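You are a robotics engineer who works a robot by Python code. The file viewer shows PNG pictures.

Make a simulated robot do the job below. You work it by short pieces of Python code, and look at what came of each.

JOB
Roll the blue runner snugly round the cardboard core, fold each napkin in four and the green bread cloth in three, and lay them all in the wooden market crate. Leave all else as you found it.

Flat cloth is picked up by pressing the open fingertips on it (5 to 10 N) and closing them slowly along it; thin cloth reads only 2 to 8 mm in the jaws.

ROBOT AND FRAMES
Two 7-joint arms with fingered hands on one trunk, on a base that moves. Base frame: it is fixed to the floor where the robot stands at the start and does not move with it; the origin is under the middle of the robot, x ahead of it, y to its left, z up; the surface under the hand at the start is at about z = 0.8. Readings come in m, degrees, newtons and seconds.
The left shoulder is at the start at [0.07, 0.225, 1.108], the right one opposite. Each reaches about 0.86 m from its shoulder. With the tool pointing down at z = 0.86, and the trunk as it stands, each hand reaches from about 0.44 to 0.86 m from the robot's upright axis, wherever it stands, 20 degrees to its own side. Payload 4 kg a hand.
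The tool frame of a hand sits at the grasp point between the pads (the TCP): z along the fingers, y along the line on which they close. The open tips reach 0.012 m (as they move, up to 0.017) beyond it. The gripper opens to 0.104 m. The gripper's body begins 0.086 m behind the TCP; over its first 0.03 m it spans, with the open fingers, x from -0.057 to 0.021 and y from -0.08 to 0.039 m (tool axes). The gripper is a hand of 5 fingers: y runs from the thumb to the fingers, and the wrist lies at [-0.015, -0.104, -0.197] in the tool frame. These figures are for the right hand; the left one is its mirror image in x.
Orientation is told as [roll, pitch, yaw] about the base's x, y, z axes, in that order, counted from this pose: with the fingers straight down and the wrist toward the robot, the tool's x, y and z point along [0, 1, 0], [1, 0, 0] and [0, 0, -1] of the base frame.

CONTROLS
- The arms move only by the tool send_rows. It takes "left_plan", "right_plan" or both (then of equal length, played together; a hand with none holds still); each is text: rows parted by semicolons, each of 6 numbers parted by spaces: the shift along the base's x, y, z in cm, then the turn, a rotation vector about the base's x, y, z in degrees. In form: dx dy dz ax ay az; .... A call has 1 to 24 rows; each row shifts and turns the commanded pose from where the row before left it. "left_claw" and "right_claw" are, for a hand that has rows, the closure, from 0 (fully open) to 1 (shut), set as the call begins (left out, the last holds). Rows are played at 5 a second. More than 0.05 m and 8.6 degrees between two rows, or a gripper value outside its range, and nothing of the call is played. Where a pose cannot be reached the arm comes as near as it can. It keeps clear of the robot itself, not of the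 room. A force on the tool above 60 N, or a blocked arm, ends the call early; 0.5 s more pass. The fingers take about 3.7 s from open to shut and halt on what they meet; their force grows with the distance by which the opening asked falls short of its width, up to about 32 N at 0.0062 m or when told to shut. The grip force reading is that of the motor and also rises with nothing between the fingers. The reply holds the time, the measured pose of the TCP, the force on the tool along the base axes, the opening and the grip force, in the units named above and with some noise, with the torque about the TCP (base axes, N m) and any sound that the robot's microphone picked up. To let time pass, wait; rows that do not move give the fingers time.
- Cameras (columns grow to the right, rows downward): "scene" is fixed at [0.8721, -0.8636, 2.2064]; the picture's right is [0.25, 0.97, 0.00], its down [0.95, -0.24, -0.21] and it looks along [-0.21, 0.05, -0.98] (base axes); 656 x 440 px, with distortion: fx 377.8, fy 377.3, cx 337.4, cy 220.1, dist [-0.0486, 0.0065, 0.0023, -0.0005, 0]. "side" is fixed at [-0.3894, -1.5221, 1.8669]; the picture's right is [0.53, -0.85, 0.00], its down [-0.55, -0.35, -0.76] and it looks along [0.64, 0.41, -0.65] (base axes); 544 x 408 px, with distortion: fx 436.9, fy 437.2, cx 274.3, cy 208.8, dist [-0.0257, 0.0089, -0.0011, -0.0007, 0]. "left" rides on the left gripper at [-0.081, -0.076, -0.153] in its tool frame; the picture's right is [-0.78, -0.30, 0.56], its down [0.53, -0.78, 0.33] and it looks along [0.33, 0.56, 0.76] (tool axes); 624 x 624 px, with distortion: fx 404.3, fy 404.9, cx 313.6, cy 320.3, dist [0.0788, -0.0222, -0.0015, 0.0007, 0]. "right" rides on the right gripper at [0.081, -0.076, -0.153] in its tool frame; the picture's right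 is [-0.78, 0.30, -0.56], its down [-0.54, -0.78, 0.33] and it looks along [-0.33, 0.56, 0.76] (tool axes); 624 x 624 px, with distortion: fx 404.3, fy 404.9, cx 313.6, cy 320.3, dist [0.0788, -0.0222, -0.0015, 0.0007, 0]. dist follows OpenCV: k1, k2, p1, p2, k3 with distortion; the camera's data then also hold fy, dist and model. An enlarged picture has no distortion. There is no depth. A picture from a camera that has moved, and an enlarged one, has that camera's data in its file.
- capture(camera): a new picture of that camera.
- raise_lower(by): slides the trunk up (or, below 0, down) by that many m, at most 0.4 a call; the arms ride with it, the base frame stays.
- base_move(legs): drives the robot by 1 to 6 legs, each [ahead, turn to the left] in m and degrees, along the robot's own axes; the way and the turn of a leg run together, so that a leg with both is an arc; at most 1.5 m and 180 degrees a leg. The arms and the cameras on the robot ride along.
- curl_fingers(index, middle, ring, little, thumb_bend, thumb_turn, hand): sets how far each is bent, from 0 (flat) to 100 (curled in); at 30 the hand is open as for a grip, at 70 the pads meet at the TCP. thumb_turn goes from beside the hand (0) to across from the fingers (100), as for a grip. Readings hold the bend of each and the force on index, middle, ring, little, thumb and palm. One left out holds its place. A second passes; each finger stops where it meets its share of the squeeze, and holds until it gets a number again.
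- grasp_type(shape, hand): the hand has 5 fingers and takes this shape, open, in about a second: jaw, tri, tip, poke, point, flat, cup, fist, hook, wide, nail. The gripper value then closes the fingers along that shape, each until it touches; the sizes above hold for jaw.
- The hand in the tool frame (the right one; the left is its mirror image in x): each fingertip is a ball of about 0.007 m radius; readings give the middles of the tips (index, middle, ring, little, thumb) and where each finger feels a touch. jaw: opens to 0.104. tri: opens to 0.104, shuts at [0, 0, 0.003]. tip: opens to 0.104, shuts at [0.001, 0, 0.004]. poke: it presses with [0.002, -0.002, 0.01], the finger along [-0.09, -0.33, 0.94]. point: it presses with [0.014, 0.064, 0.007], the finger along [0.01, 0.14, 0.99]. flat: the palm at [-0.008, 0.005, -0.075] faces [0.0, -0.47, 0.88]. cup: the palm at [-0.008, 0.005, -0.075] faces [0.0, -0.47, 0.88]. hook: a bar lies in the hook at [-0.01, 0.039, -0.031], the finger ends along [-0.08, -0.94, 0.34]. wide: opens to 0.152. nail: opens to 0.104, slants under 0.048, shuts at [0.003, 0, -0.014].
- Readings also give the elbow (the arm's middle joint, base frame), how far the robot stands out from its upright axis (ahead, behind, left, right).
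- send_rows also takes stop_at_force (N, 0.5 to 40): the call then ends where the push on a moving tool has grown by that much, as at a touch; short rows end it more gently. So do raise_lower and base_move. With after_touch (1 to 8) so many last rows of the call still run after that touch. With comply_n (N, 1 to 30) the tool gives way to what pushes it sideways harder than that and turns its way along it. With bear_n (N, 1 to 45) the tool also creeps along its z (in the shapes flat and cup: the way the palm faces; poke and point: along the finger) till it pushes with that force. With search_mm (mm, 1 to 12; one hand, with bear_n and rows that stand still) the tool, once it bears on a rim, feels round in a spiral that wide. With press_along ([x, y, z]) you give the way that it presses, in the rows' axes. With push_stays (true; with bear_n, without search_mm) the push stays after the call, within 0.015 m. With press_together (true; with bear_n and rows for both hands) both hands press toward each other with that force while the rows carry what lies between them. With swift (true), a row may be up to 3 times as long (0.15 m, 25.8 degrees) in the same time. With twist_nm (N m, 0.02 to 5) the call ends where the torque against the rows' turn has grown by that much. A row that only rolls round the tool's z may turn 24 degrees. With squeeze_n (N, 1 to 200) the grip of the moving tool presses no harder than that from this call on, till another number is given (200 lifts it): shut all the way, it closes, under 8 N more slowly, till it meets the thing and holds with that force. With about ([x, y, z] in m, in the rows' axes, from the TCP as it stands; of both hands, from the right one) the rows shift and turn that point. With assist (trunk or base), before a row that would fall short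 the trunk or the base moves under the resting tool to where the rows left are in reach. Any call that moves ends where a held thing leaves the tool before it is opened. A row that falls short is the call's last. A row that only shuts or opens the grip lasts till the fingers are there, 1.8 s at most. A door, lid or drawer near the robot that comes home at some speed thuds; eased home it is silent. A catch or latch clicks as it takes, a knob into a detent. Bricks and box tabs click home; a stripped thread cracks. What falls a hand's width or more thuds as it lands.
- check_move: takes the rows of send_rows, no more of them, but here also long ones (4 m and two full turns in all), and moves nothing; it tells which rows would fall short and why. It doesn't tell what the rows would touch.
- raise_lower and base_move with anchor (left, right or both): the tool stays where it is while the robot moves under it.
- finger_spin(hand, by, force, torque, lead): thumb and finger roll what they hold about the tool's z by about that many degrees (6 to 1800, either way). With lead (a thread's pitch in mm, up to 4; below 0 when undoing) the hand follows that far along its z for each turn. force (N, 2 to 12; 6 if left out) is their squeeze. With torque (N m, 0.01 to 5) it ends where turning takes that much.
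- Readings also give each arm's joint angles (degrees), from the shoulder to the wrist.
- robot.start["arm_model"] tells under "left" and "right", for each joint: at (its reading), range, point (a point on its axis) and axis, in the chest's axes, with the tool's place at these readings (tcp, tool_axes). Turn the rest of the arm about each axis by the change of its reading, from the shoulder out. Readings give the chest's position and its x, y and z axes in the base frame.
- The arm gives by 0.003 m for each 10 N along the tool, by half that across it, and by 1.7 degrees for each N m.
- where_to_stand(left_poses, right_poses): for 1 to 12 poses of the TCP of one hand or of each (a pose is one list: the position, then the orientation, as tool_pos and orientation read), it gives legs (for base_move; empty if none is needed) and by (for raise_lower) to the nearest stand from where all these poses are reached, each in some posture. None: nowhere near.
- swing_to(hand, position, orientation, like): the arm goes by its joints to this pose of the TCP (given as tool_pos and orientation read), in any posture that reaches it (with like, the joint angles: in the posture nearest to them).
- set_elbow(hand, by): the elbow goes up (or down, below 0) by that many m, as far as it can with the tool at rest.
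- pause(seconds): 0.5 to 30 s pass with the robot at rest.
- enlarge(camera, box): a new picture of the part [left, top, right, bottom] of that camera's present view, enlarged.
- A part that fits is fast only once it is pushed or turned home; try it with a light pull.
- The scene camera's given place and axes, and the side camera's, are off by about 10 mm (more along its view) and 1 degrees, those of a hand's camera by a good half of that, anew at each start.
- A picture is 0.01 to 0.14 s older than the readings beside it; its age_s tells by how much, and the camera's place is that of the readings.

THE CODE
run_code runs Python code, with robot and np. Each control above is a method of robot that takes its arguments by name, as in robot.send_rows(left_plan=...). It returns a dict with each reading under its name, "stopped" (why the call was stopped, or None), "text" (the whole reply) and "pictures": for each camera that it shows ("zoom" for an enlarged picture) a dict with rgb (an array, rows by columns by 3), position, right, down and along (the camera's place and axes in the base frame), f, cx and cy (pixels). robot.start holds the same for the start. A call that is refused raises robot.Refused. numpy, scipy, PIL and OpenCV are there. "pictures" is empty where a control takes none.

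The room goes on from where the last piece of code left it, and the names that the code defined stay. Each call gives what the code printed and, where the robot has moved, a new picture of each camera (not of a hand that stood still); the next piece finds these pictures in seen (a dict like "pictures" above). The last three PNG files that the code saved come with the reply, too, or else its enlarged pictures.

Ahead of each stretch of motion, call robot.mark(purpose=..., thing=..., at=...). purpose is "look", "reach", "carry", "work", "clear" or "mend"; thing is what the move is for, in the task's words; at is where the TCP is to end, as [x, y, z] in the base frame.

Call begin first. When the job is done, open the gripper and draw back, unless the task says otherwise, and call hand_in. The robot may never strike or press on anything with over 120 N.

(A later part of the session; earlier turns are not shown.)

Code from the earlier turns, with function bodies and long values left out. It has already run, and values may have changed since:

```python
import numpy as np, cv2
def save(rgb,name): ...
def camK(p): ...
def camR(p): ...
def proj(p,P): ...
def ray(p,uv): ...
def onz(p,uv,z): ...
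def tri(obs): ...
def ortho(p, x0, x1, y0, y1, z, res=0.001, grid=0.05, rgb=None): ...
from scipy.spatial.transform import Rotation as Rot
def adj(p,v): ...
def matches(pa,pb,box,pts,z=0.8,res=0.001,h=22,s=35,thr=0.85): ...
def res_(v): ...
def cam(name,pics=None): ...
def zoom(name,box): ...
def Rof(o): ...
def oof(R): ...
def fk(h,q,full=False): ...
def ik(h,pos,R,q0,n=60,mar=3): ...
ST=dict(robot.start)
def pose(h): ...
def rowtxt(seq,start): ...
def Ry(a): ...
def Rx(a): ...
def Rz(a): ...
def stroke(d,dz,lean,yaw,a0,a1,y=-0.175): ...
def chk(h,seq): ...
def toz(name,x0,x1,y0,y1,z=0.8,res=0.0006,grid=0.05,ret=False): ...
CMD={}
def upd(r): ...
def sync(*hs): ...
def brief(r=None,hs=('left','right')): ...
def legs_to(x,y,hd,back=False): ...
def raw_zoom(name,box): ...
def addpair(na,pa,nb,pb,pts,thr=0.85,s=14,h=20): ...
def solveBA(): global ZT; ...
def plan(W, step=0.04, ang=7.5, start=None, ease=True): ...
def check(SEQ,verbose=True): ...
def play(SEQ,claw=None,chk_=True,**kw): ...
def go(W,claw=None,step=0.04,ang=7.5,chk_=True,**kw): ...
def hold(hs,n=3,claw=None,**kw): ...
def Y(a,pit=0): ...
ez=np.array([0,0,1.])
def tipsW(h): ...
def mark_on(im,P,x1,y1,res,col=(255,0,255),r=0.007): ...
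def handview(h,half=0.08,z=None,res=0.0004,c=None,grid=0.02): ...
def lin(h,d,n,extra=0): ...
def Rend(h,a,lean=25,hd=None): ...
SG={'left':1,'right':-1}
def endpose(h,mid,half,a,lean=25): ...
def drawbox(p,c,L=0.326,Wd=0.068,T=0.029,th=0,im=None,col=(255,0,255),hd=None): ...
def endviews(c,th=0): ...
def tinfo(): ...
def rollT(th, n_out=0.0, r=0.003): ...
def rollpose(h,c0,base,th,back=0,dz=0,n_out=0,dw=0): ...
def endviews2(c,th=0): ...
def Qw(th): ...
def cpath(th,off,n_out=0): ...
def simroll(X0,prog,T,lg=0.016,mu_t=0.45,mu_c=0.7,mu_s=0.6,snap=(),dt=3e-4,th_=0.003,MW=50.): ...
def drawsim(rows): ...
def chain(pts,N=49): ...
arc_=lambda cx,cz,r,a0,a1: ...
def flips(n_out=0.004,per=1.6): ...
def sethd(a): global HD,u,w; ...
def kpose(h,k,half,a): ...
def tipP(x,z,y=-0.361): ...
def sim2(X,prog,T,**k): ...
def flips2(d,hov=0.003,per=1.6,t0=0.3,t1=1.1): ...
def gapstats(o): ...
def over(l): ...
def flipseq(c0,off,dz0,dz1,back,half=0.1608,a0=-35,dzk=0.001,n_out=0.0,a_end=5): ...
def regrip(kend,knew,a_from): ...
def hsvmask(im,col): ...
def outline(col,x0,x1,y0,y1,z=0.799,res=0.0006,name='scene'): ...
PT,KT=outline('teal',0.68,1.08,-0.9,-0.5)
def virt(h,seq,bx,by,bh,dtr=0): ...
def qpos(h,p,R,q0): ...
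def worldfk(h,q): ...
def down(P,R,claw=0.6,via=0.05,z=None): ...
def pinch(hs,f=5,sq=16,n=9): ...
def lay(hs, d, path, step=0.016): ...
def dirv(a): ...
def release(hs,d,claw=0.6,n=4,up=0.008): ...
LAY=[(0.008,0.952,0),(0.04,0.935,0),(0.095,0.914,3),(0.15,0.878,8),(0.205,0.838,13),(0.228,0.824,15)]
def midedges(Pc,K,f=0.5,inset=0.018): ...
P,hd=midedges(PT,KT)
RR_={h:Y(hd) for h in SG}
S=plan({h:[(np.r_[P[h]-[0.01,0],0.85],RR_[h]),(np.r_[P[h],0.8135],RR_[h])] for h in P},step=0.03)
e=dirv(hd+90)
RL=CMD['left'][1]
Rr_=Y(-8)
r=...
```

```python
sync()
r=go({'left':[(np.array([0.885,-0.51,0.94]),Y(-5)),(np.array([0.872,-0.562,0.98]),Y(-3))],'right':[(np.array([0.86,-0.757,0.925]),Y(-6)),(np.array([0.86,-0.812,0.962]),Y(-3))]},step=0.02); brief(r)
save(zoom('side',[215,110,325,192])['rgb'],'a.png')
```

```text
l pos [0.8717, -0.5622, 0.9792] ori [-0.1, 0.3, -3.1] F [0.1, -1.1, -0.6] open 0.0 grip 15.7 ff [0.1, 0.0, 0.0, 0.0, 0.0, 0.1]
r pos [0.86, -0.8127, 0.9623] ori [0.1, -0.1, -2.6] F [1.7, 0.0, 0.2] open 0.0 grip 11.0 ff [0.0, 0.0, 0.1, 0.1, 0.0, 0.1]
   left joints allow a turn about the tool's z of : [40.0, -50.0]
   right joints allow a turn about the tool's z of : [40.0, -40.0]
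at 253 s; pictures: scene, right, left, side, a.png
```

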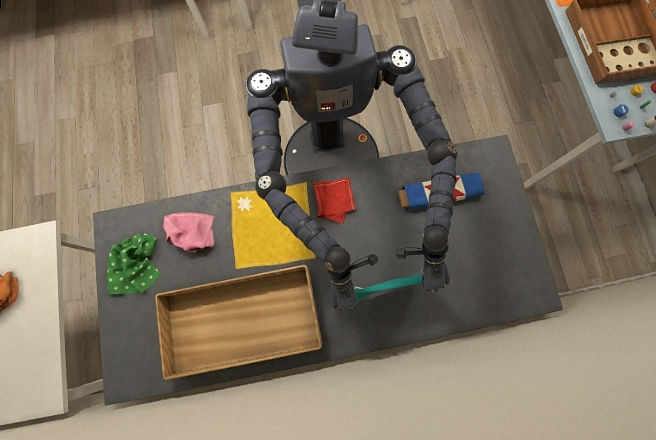

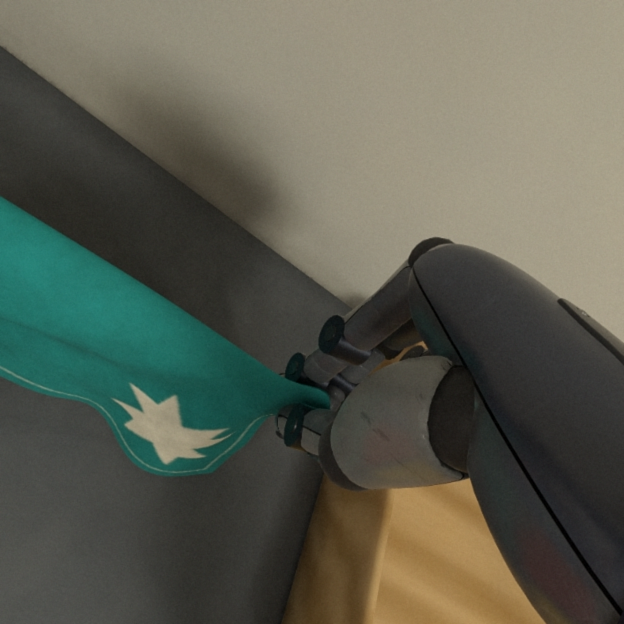

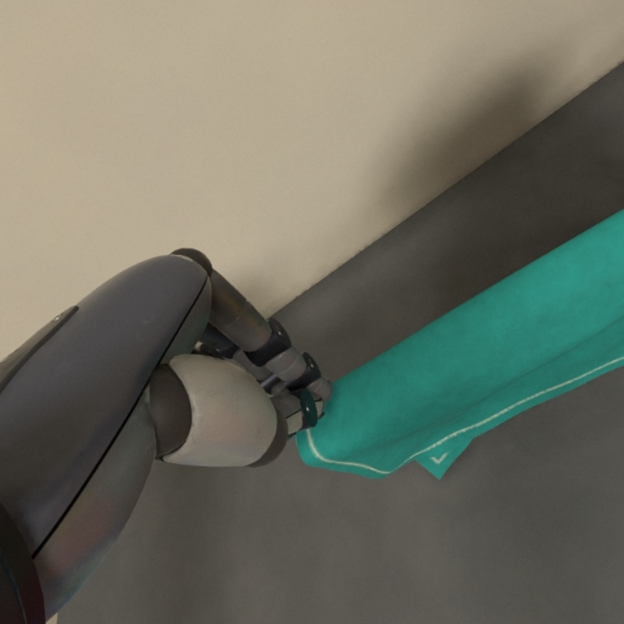

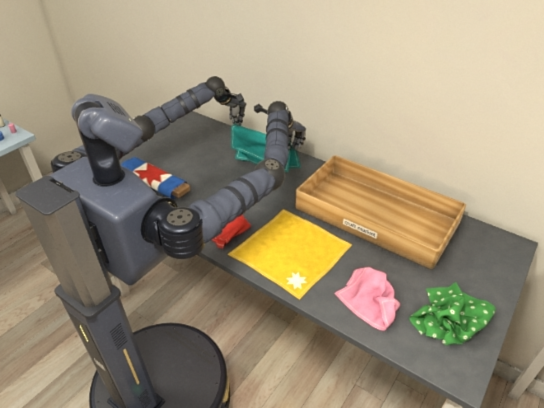

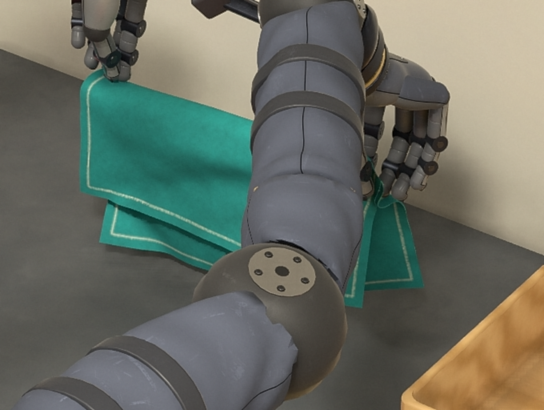

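```python
zq=zoom('side',[215,110,325,192]);cl_=cam('left');cr_=cam('right')
print('NL',tri([(cl_,(385,478)),(zq,(81,191))]));print('FL',tri([(cl_,(441,478)),(zq,(100,243))]))
print('NR',tri([(cr_,(210,474)),(zq,(362,306))]))
print('FR on y=-0.83?',[np.round(onz(zq,[(424,287)],z)[0],3) for z in (0.82,0.84,0.86)])
save(zoom('left',[280,370,500,500])['rgb'],'a.png');save(zoom('scene',[330,260,460,320])['rgb'],'b.png')
```

```text
NL (array([ 0.85225204, -0.53115006,  0.85104647]), [0.000293931942692113, 0.00029393194269202214])
FL (array([ 0.84248023, -0.55575621,  0.81135391]), [0.0001221824608906997, 0.00012218246089052985])
NR (array([ 0.83492444, -0.82329344,  0.84980888]), [0.0008521307967014588, 0.0008521307967015239])
FR on y=-0.83? [array([ 0.923, -0.834,  0.82 ]), array([ 0.898, -0.847,  0.84 ]), array([ 0.873, -0.86 ,  0.86 ])]
at 254 s; pictures: a.png, b.png
```

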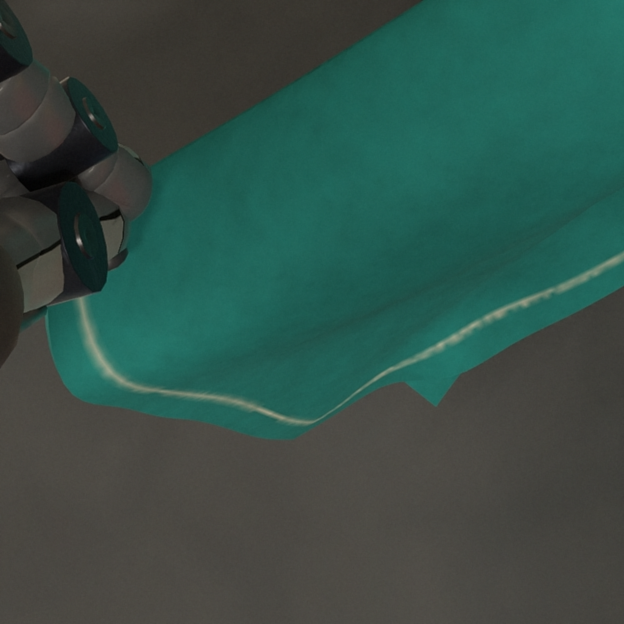

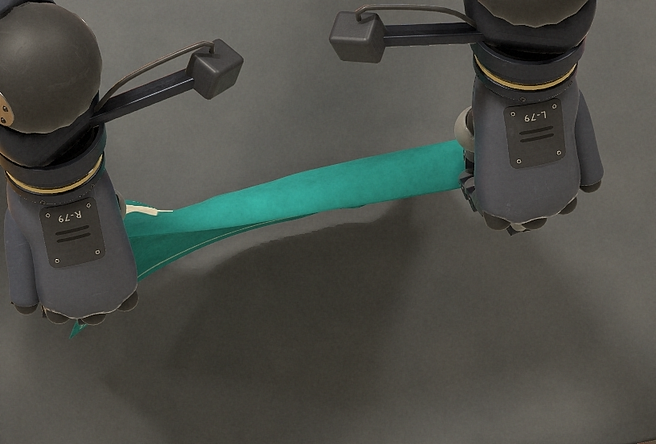

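```python
sync()
robot.mark(purpose='work',thing='teal napkin',at=[0.62,-0.80,0.822])
d=dirv(177);ax=np.cross(ez,d)
path=[(0.03,0.94,0.922,0),(0.06,0.925,0.908,0),(0.115,0.905,0.89,3),(0.17,0.868,0.858,8),(0.215,0.836,0.832,13),(0.238,0.822,0.822,15)]
W={h:[(np.r_[(CMD[h][0]+a*d)[:2],zl if h=='left' else zr],Rot.from_rotvec(np.radians(t)*ax).as_matrix()@CMD[h][1]) for a,zl,zr,t in path] for h in SG}
r=go(W,step=0.018,ang=5); brief(r)
r=release(SG,d,claw=0.62)
robot.mark(purpose='clear',thing='teal napkin',at=[0.60,-0.90,0.93])
W={'left':[(CMD['left'][0]+[-0.006,0,0.04],CMD['left'][1]),(np.array([0.56,-0.49,0.92]),Y(-50))],'right':[(CMD['right'][0]+[-0.006,0,0.04],CMD['right'][1]),(np.array([0.58,-0.90,0.93]),Y(50))]}
r=go(W); brief(r)
save(toz('scene',0.38,0.82,-0.88,-0.5,z=0.803,res=0.0006,grid=0.02),'a.png')
```

```text
l pos [0.634, -0.5501, 0.822] ori [-0.1, -15.1, -2.8] F [-0.7, -2.0, 1.6] open 0.0 grip 16.1 ff [0.0, 0.0, 0.0, 0.0, 0.1, 0.0]
r pos [0.6222, -0.7994, 0.8218] ori [0.0, -15.1, -2.9] F [0.1, 1.1, -0.1] open 0.0 grip 11.4 ff [0.0, 0.0, 0.1, 0.0, 0.0, 0.0]
   left joints allow a turn about the tool's z of : [240.0, -50.0]
   right joints allow a turn about the tool's z of : [90.0, -70.0]
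l pos [0.5598, -0.49, 0.9205] ori [0.1, -0.5, -49.6] F [0.5, -0.2, 1.2] open 0.038 grip 0.1 ff [0.1, 0.0, 0.0, 0.1, 0.0, 0.1]
r pos [0.5796, -0.8991, 0.9302] ori [-0.1, 0.1, 49.8] F [-0.5, -0.2, -0.6] open 0.0389 grip 0.0 ff [0.1, 0.0, 0.0, 0.0, 0.1, 0.0]
   left joints allow a turn about the tool's z of : [190.0, -140.0]
   right joints allow a turn about the tool's z of : [160.0, -170.0]
at 262 s; pictures: scene, right, left, side, a.png
```

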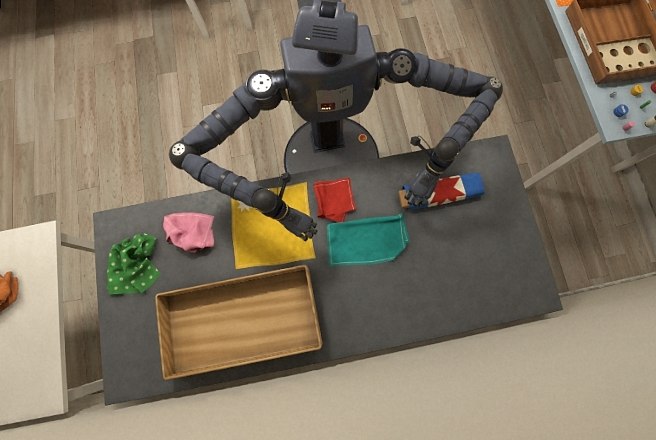

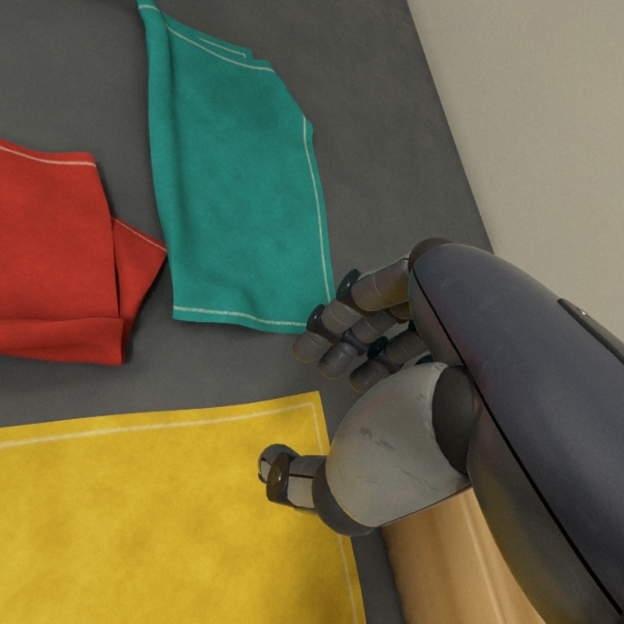

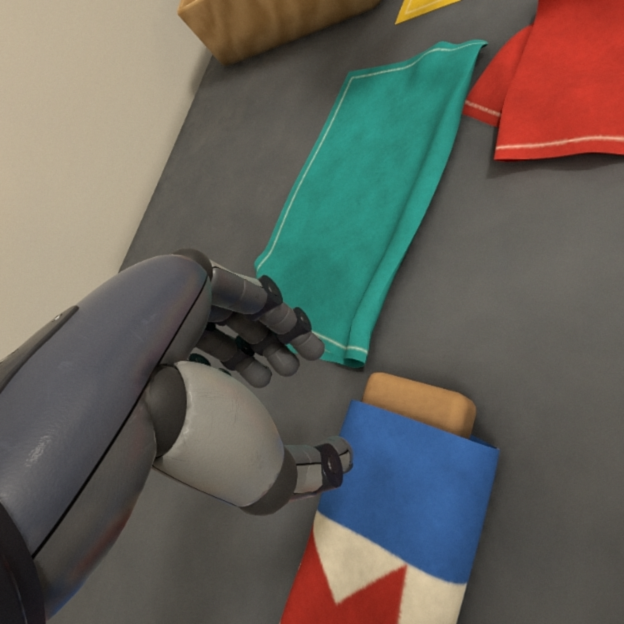

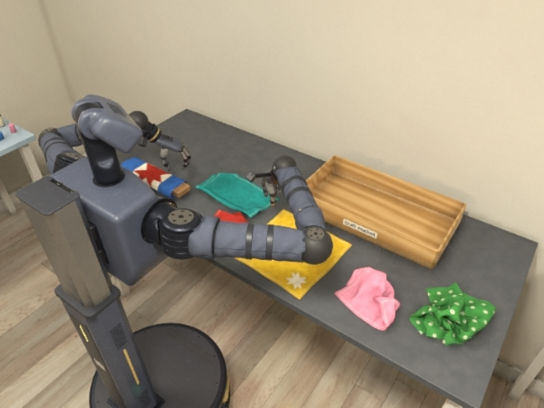

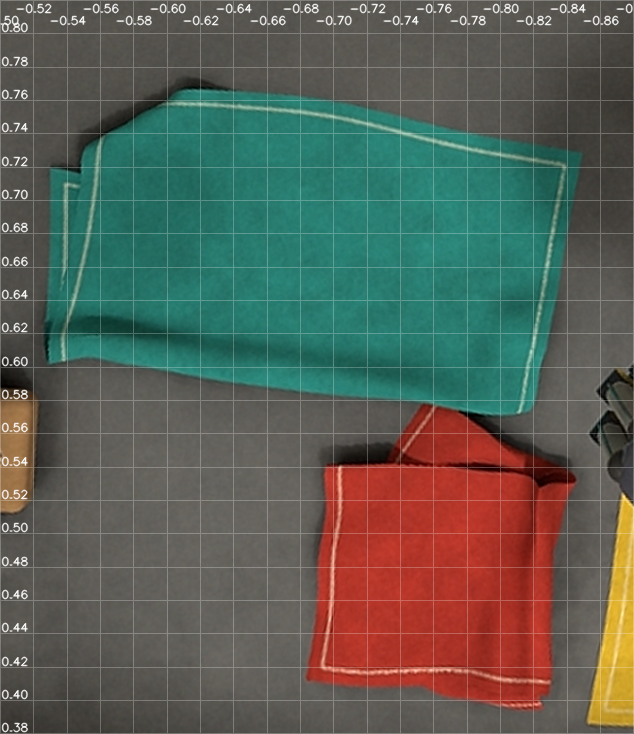

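```python
print(LAY)
img=toz('scene',0.30,0.85,-1.25,-0.40,z=0.802)
save(img,'a.png')
```

```text
[(0.008, 0.952, 0), (0.04, 0.935, 0), (0.095, 0.914, 3), (0.15, 0.878, 8), (0.205, 0.838, 13), (0.228, 0.824, 15)]
at 262 s; pictures: a.png
```

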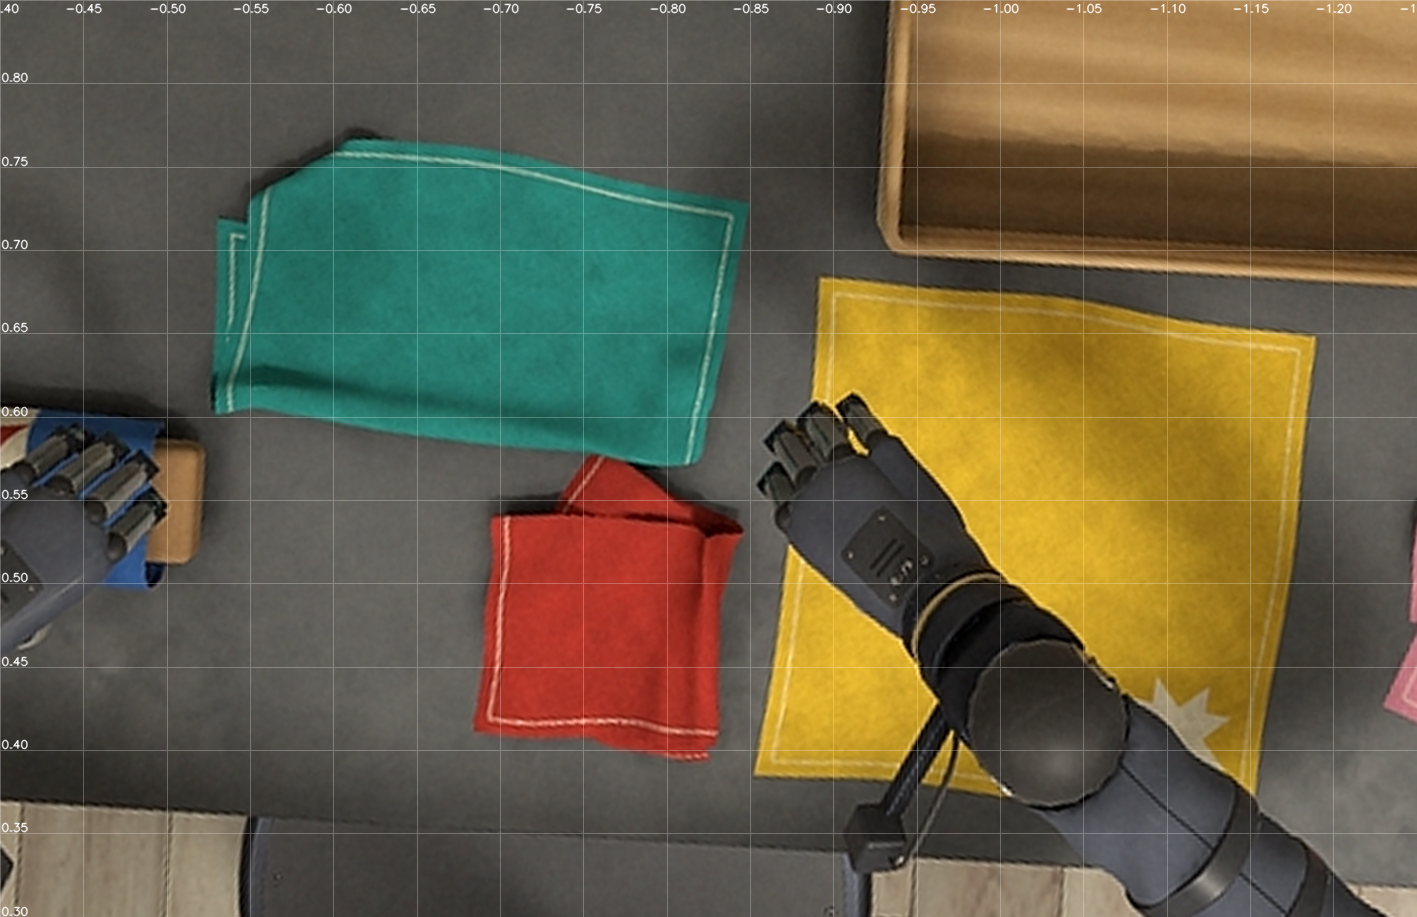

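```python
img=toz('scene',0.55,0.80,-0.87,-0.50,z=0.802,res=0.0003,grid=0.02)
save(img,'a.png')
p=cam('side');uv=proj(p,[[0.6,-0.68,0.8]])[0];print(uv)
q=zoom('side',[uv[0]-55,uv[1]-45,uv[0]+55,uv[1]+45]);save(q['rgb'],'b.png')
save(np.hstack([cam('left')['rgb'],cam('right')['rgb']]),'c.png')
print(ST['robot x, y, heading'],ST['chest position']);brief()
```

```text
[224.65455967 201.06099821]
[0.0941, -0.6841, -3.1] [0.0953, -0.6826, 1.118]
l pos [0.5598, -0.49, 0.9205] ori [0.1, -0.5, -49.6] F [0.5, -0.2, 1.2] open 0.038 grip 0.1 ff [0.1, 0.0, 0.0, 0.1, 0.0, 0.1]
r pos [0.5796, -0.8991, 0.9302] ori [-0.1, 0.1, 49.8] F [-0.5, -0.2, -0.6] open 0.0389 grip 0.0 ff [0.1, 0.0, 0.0, 0.0, 0.1, 0.0]
at 262 s; pictures: a.png, b.png, c.png
```

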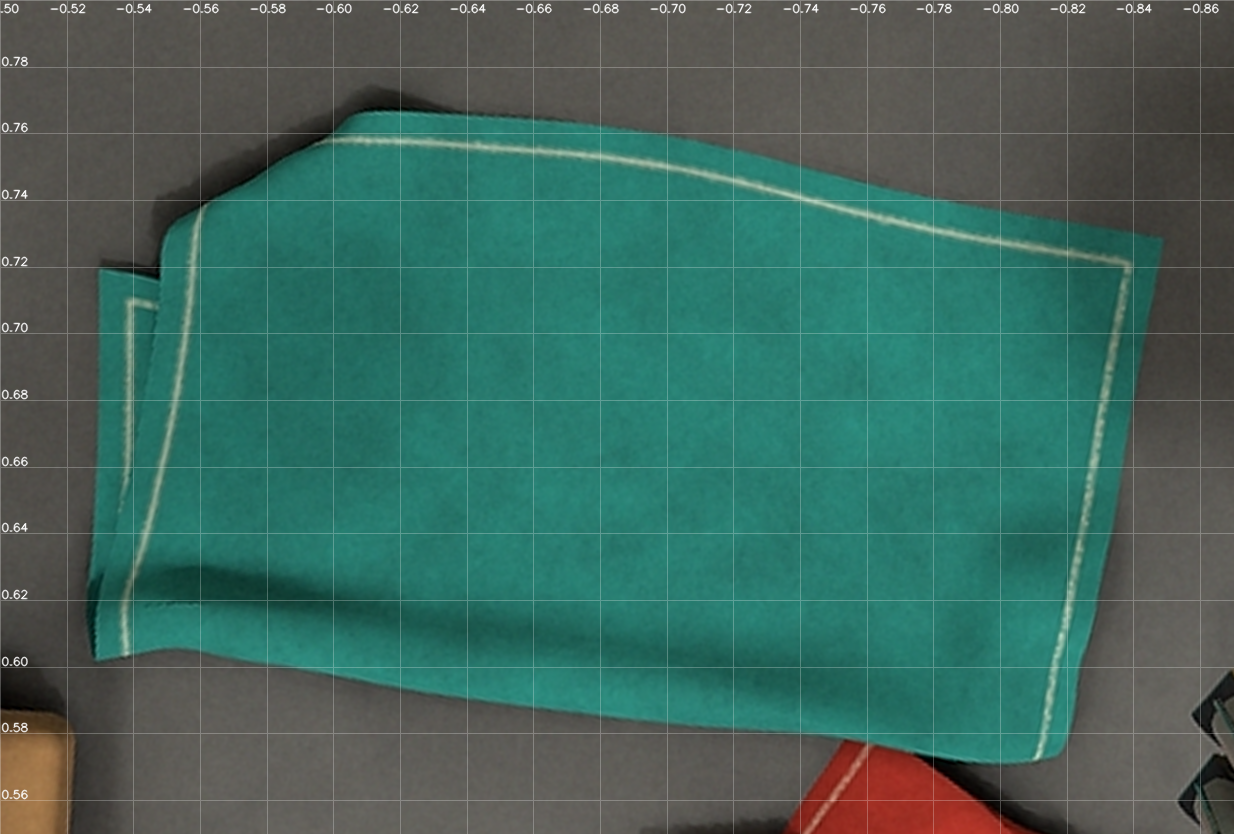

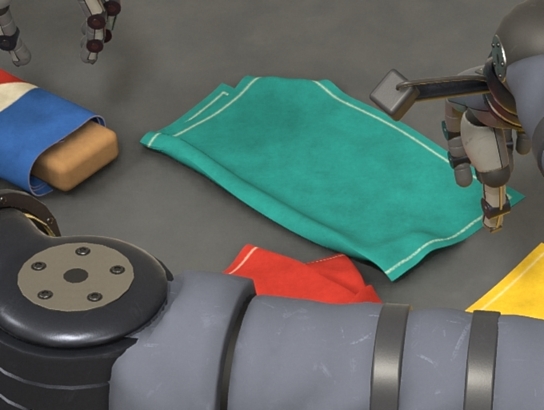

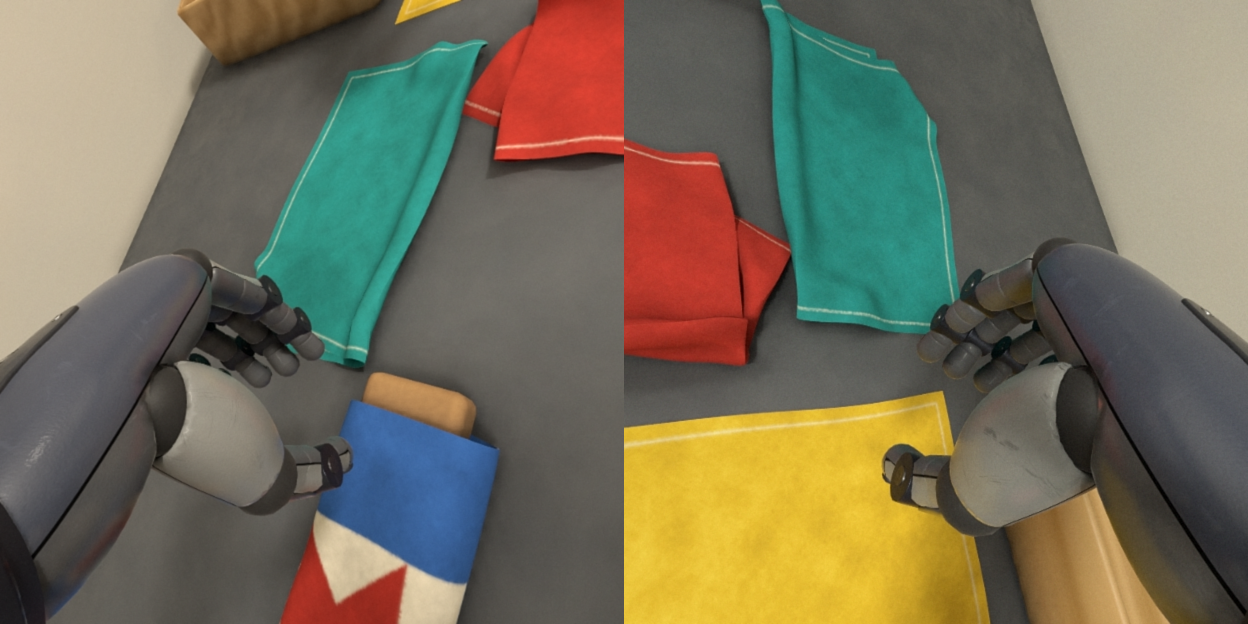

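```python
a=zoom('right',[0,130,200,380])['rgb'];b=zoom('left',[440,0,624,190])['rgb']
save(np.hstack([a,b]) if a.shape[0]==b.shape[0] else a,'a.png')
c=toz('scene',0.37,0.61,-0.87,-0.66,z=0.803,res=0.00025,grid=0.02)
save(c,'b.png')
d=zoom('right',[150,220,360,360])['rgb'];e=zoom('right',[120,0,340,150])['rgb']
print(d.shape,e.shape)
w=min(d.shape[1],e.shape[1]);save(np.vstack([e[:,:w],d[:,:w]]),'c.png')
```

```text
(624, 624, 3) (624, 624, 3)
at 262 s; pictures: a.png, b.png, c.png
```

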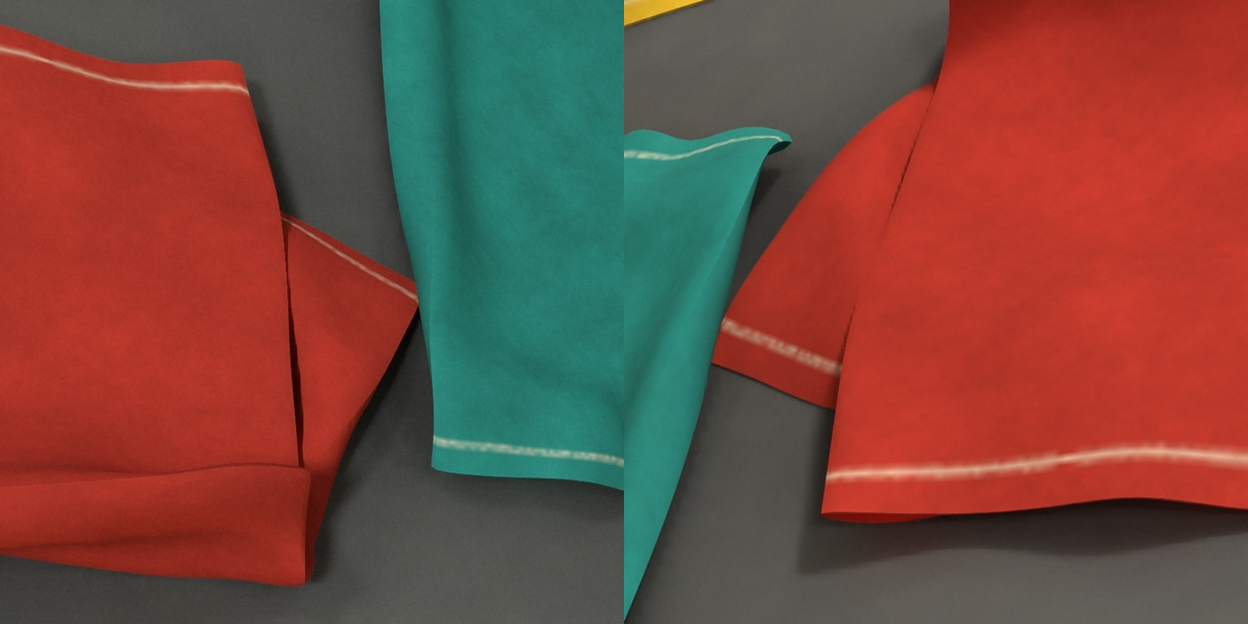

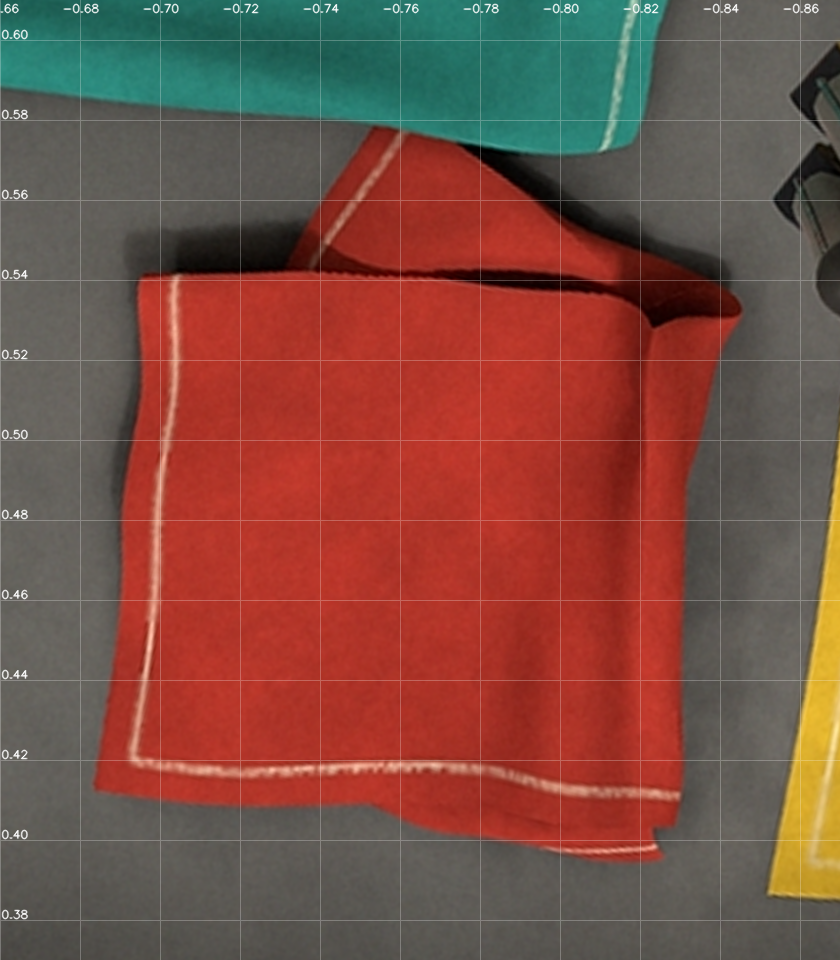

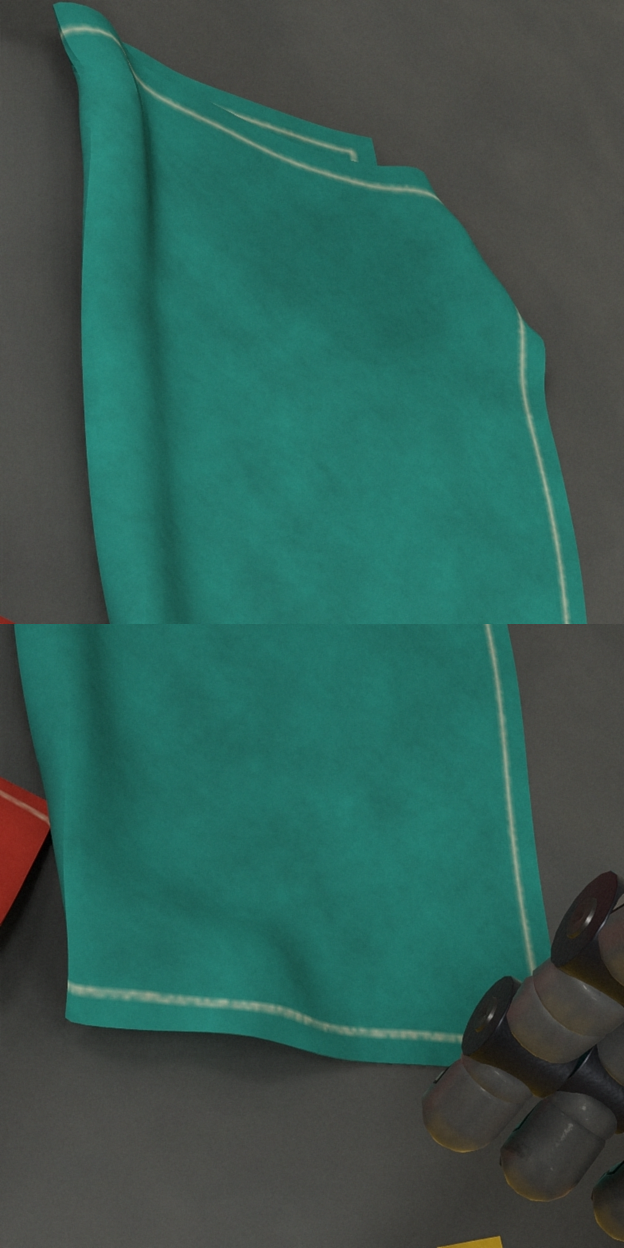

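```python
sync()
for yaw,lean in((-90,0),(-85,0),(-80,0),(-70,0),(-90,-6),(-85,-6),(-90,-10)):
    R=Ry(lean)@Y(yaw)
    S=plan({'left':[((0.72,-0.62,0.87),R),((0.752,-0.655,0.8125),R),((0.748,-0.69,0.8125),R),((0.75,-0.60,0.83),R),((0.75,-0.60,0.8125),R),((0.62,-0.56,0.94),R)]})
    print(yaw,lean,check(S), np.round(R[:,2],2))
print(ST['left_fingertips'])
```

```text
-90 0 True [ 0.  0. -1.]
-85 0 True [ 0.  0. -1.]
-80 0 True [ 0.  0. -1.]
-70 0 True [ 0.  0. -1.]
-90 -6 True [ 0.1   0.   -0.99]
-85 -6 True [ 0.1   0.   -0.99]
-90 -10 True [ 0.17  0.   -0.98]
[[-0.0061, 0.0259, 0.0045], [0.0115, 0.0265, 0.004], [0.0268, 0.0271, -0.0002], [0.0432, 0.0287, -0.0119], [0.0004, -0.0279, 0.0034]]
at 262 s; pictures: scene, side
```

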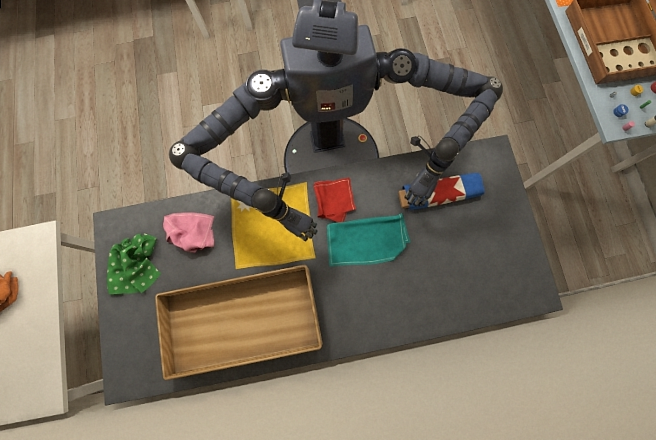

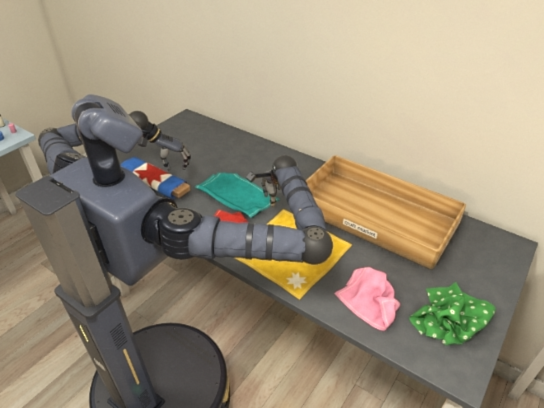

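```python
R=Y(-88)
robot.mark(purpose='mend',thing='teal napkin',at=[0.744,-0.693,0.813])
go({'left':[((0.70,-0.62,0.885),Y(-78)),((0.746,-0.655,0.83),R),((0.746,-0.655,0.816),R)]})
hold(['left'],3,bear_n=5);brief(hs=['left']);sync('left')
r=play({'left':lin('left',(-0.002,-0.04,0),6)},bear_n=5);brief(r,['left']);sync('left')
a=toz('scene',0.58,0.80,-0.80,-0.50,z=0.802,res=0.0004,grid=0.02);save(a,'a.png')
p=cam('side');uv=proj(p,[[0.72,-0.62,0.8]])[0];save(zoom('side',[uv[0]-40,uv[1]-35,uv[0]+40,uv[1]+30])['rgb'],'b.png')
```

```text
l pos [0.7459, -0.6556, 0.8131] ori [0.1, -0.2, -88.3] F [-1.1, 1.4, 5.0] open 0.0389 grip 0.0 ff [0.0, 0.0, 0.0, 0.0, 0.1, 0.1]
l pos [0.7446, -0.6955, 0.813] ori [0.2, -0.2, -88.2] F [0.3, 1.5, 4.8] open 0.0393 grip 0.1 ff [0.1, 0.0, 0.0, 0.0, 0.1, 0.0]
   left joints allow a turn about the tool's z of : [20.0, -160.0]
at 268 s; pictures: scene, left, side, a.png, b.png
```

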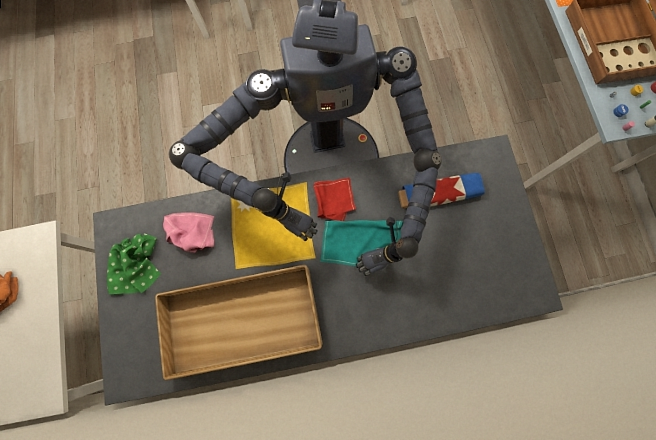

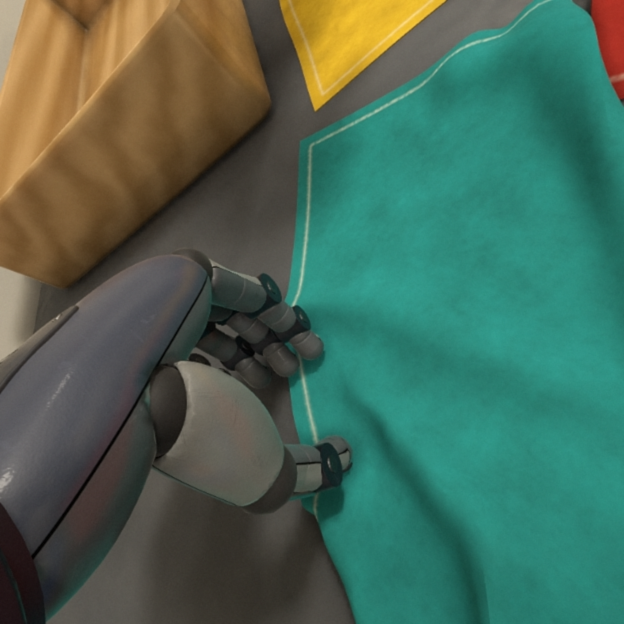

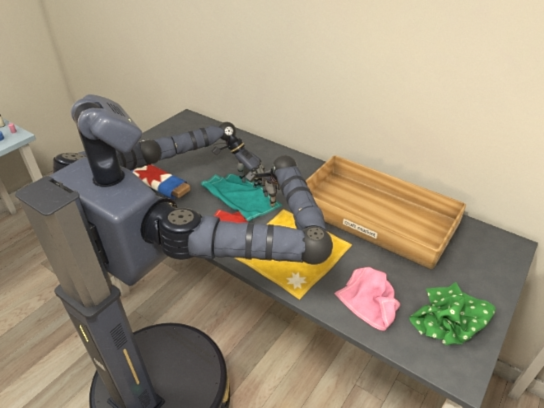

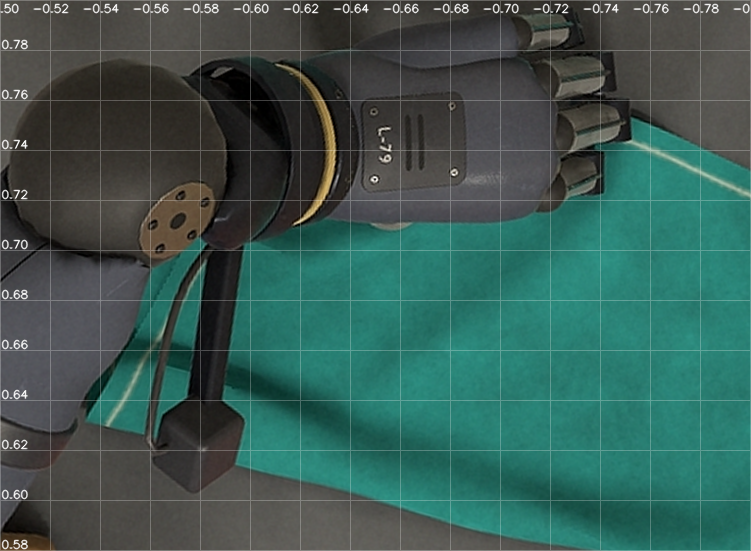

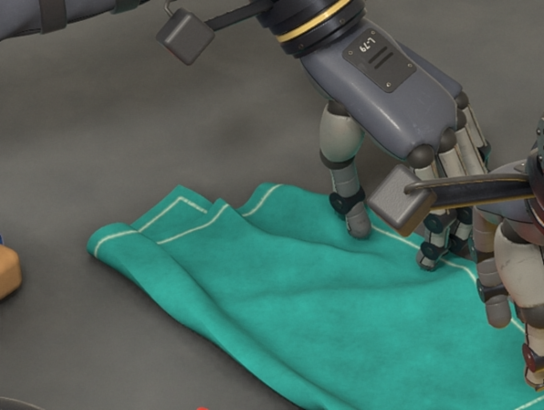

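```python
a=toz('side',0.54,0.82,-0.90,-0.50,z=0.801,res=0.0004,grid=0.02);save(a,'a.png')
b=ortho(cam('left'),0.54,0.82,-0.90,-0.50,0.801,0.0004,0.02);save(b,'b.png')
c=toz('scene',0.54,0.82,-0.90,-0.50,z=0.802,res=0.0004,grid=0.02);save(c,'c.png')
```

```text
at 268 s; pictures: a.png, b.png, c.png
```

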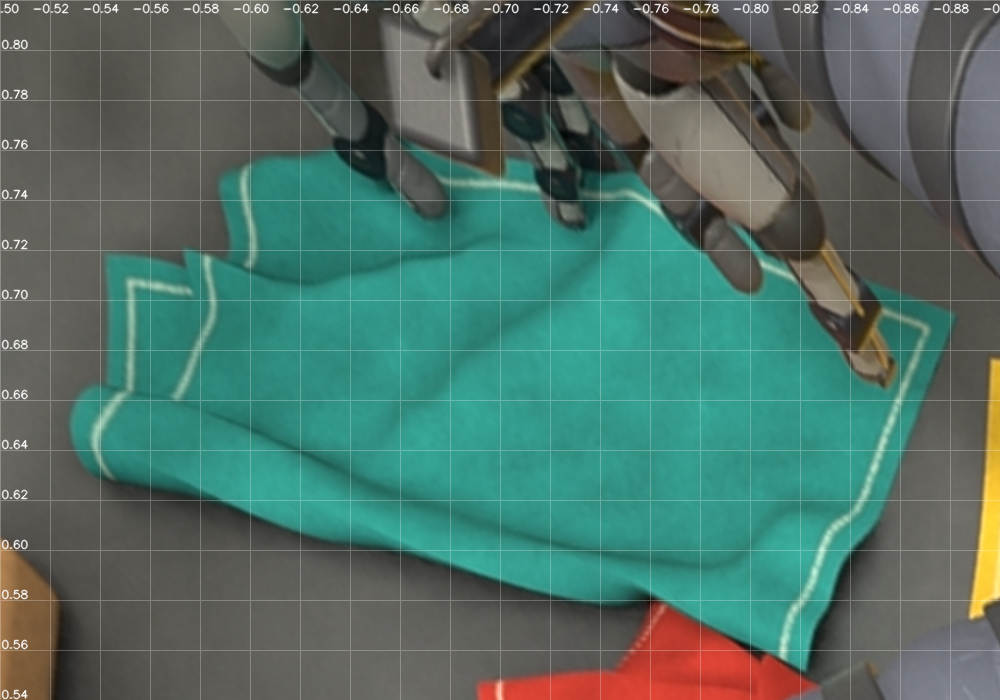

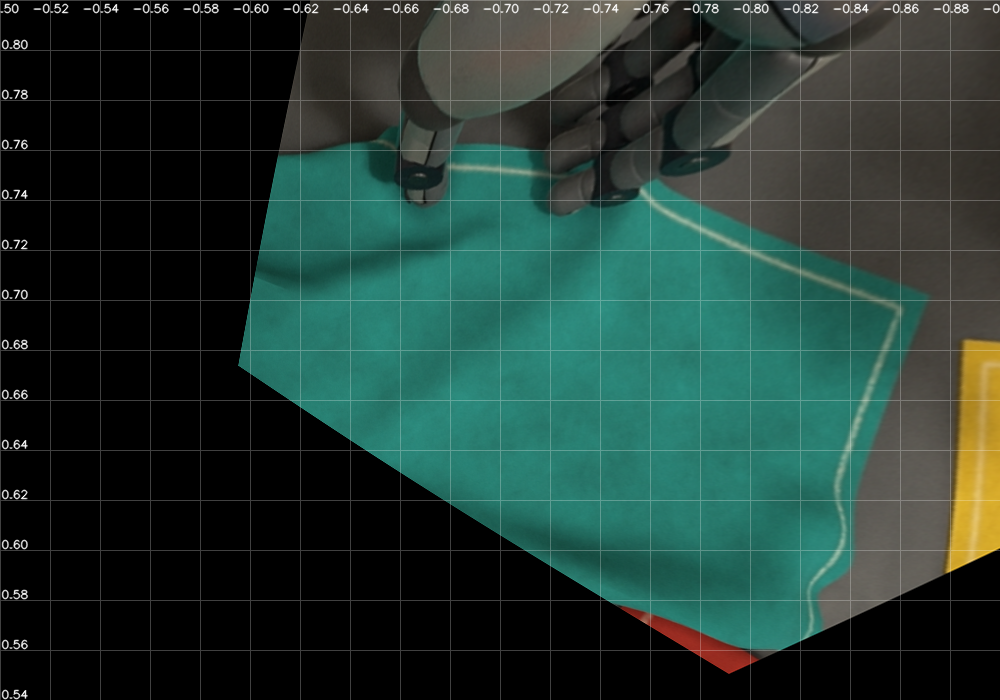

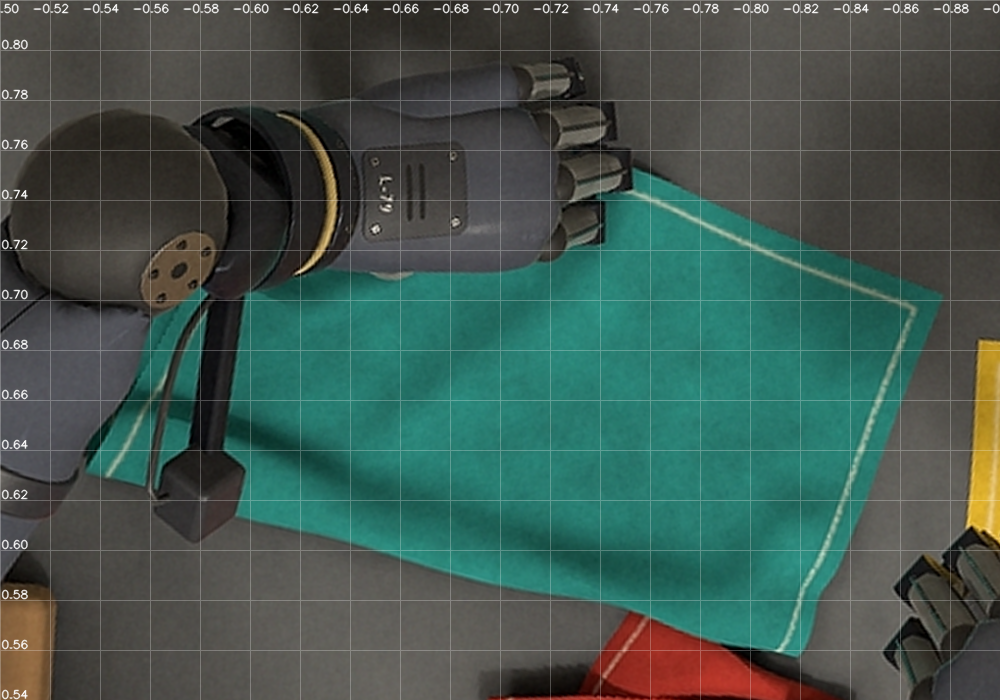

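```python
robot.mark(purpose='mend',thing='teal napkin',at=[0.748,-0.69,0.885])
play({'left':lin('left',(0.001,0.002,0.004),2,1)},claw=0.47,chk_=False)
pinch(['left'],f=5,sq=11,n=12)
p,R=CMD['left']
r=go({'left':[((0.748,-0.69,0.885),R)]},step=0.018);brief(r,['left'])
p=cam('side');uv=proj(p,[[0.72,-0.66,0.83]])[0];save(zoom('side',[uv[0]-45,uv[1]-35,uv[0]+45,uv[1]+35])['rgb'],'b.png')
save(toz('scene',0.54,0.82,-0.90,-0.50,z=0.802,res=0.0005,grid=0.02),'a.png')
```

```text
left z 0.8128 0.8137 open 0.0 grip 11.0 Fz 5.2 tips [[-0.0071, 0.004, 0.0047], [0.0107, 0.0041, 0.0037], [0.0009, -0.0075, 0.0047]]
l pos [0.7483, -0.69, 0.8823] ori [0.0, 0.1, -88.2] F [-0.3, -0.2, -1.0] open 0.0 grip 10.8 ff [0.0, 0.0, 0.0, 0.0, 0.0, 0.0]
   left joints allow a turn about the tool's z of : [20.0, -170.0]
at 277 s; pictures: scene, left, side, b.png, a.png
```

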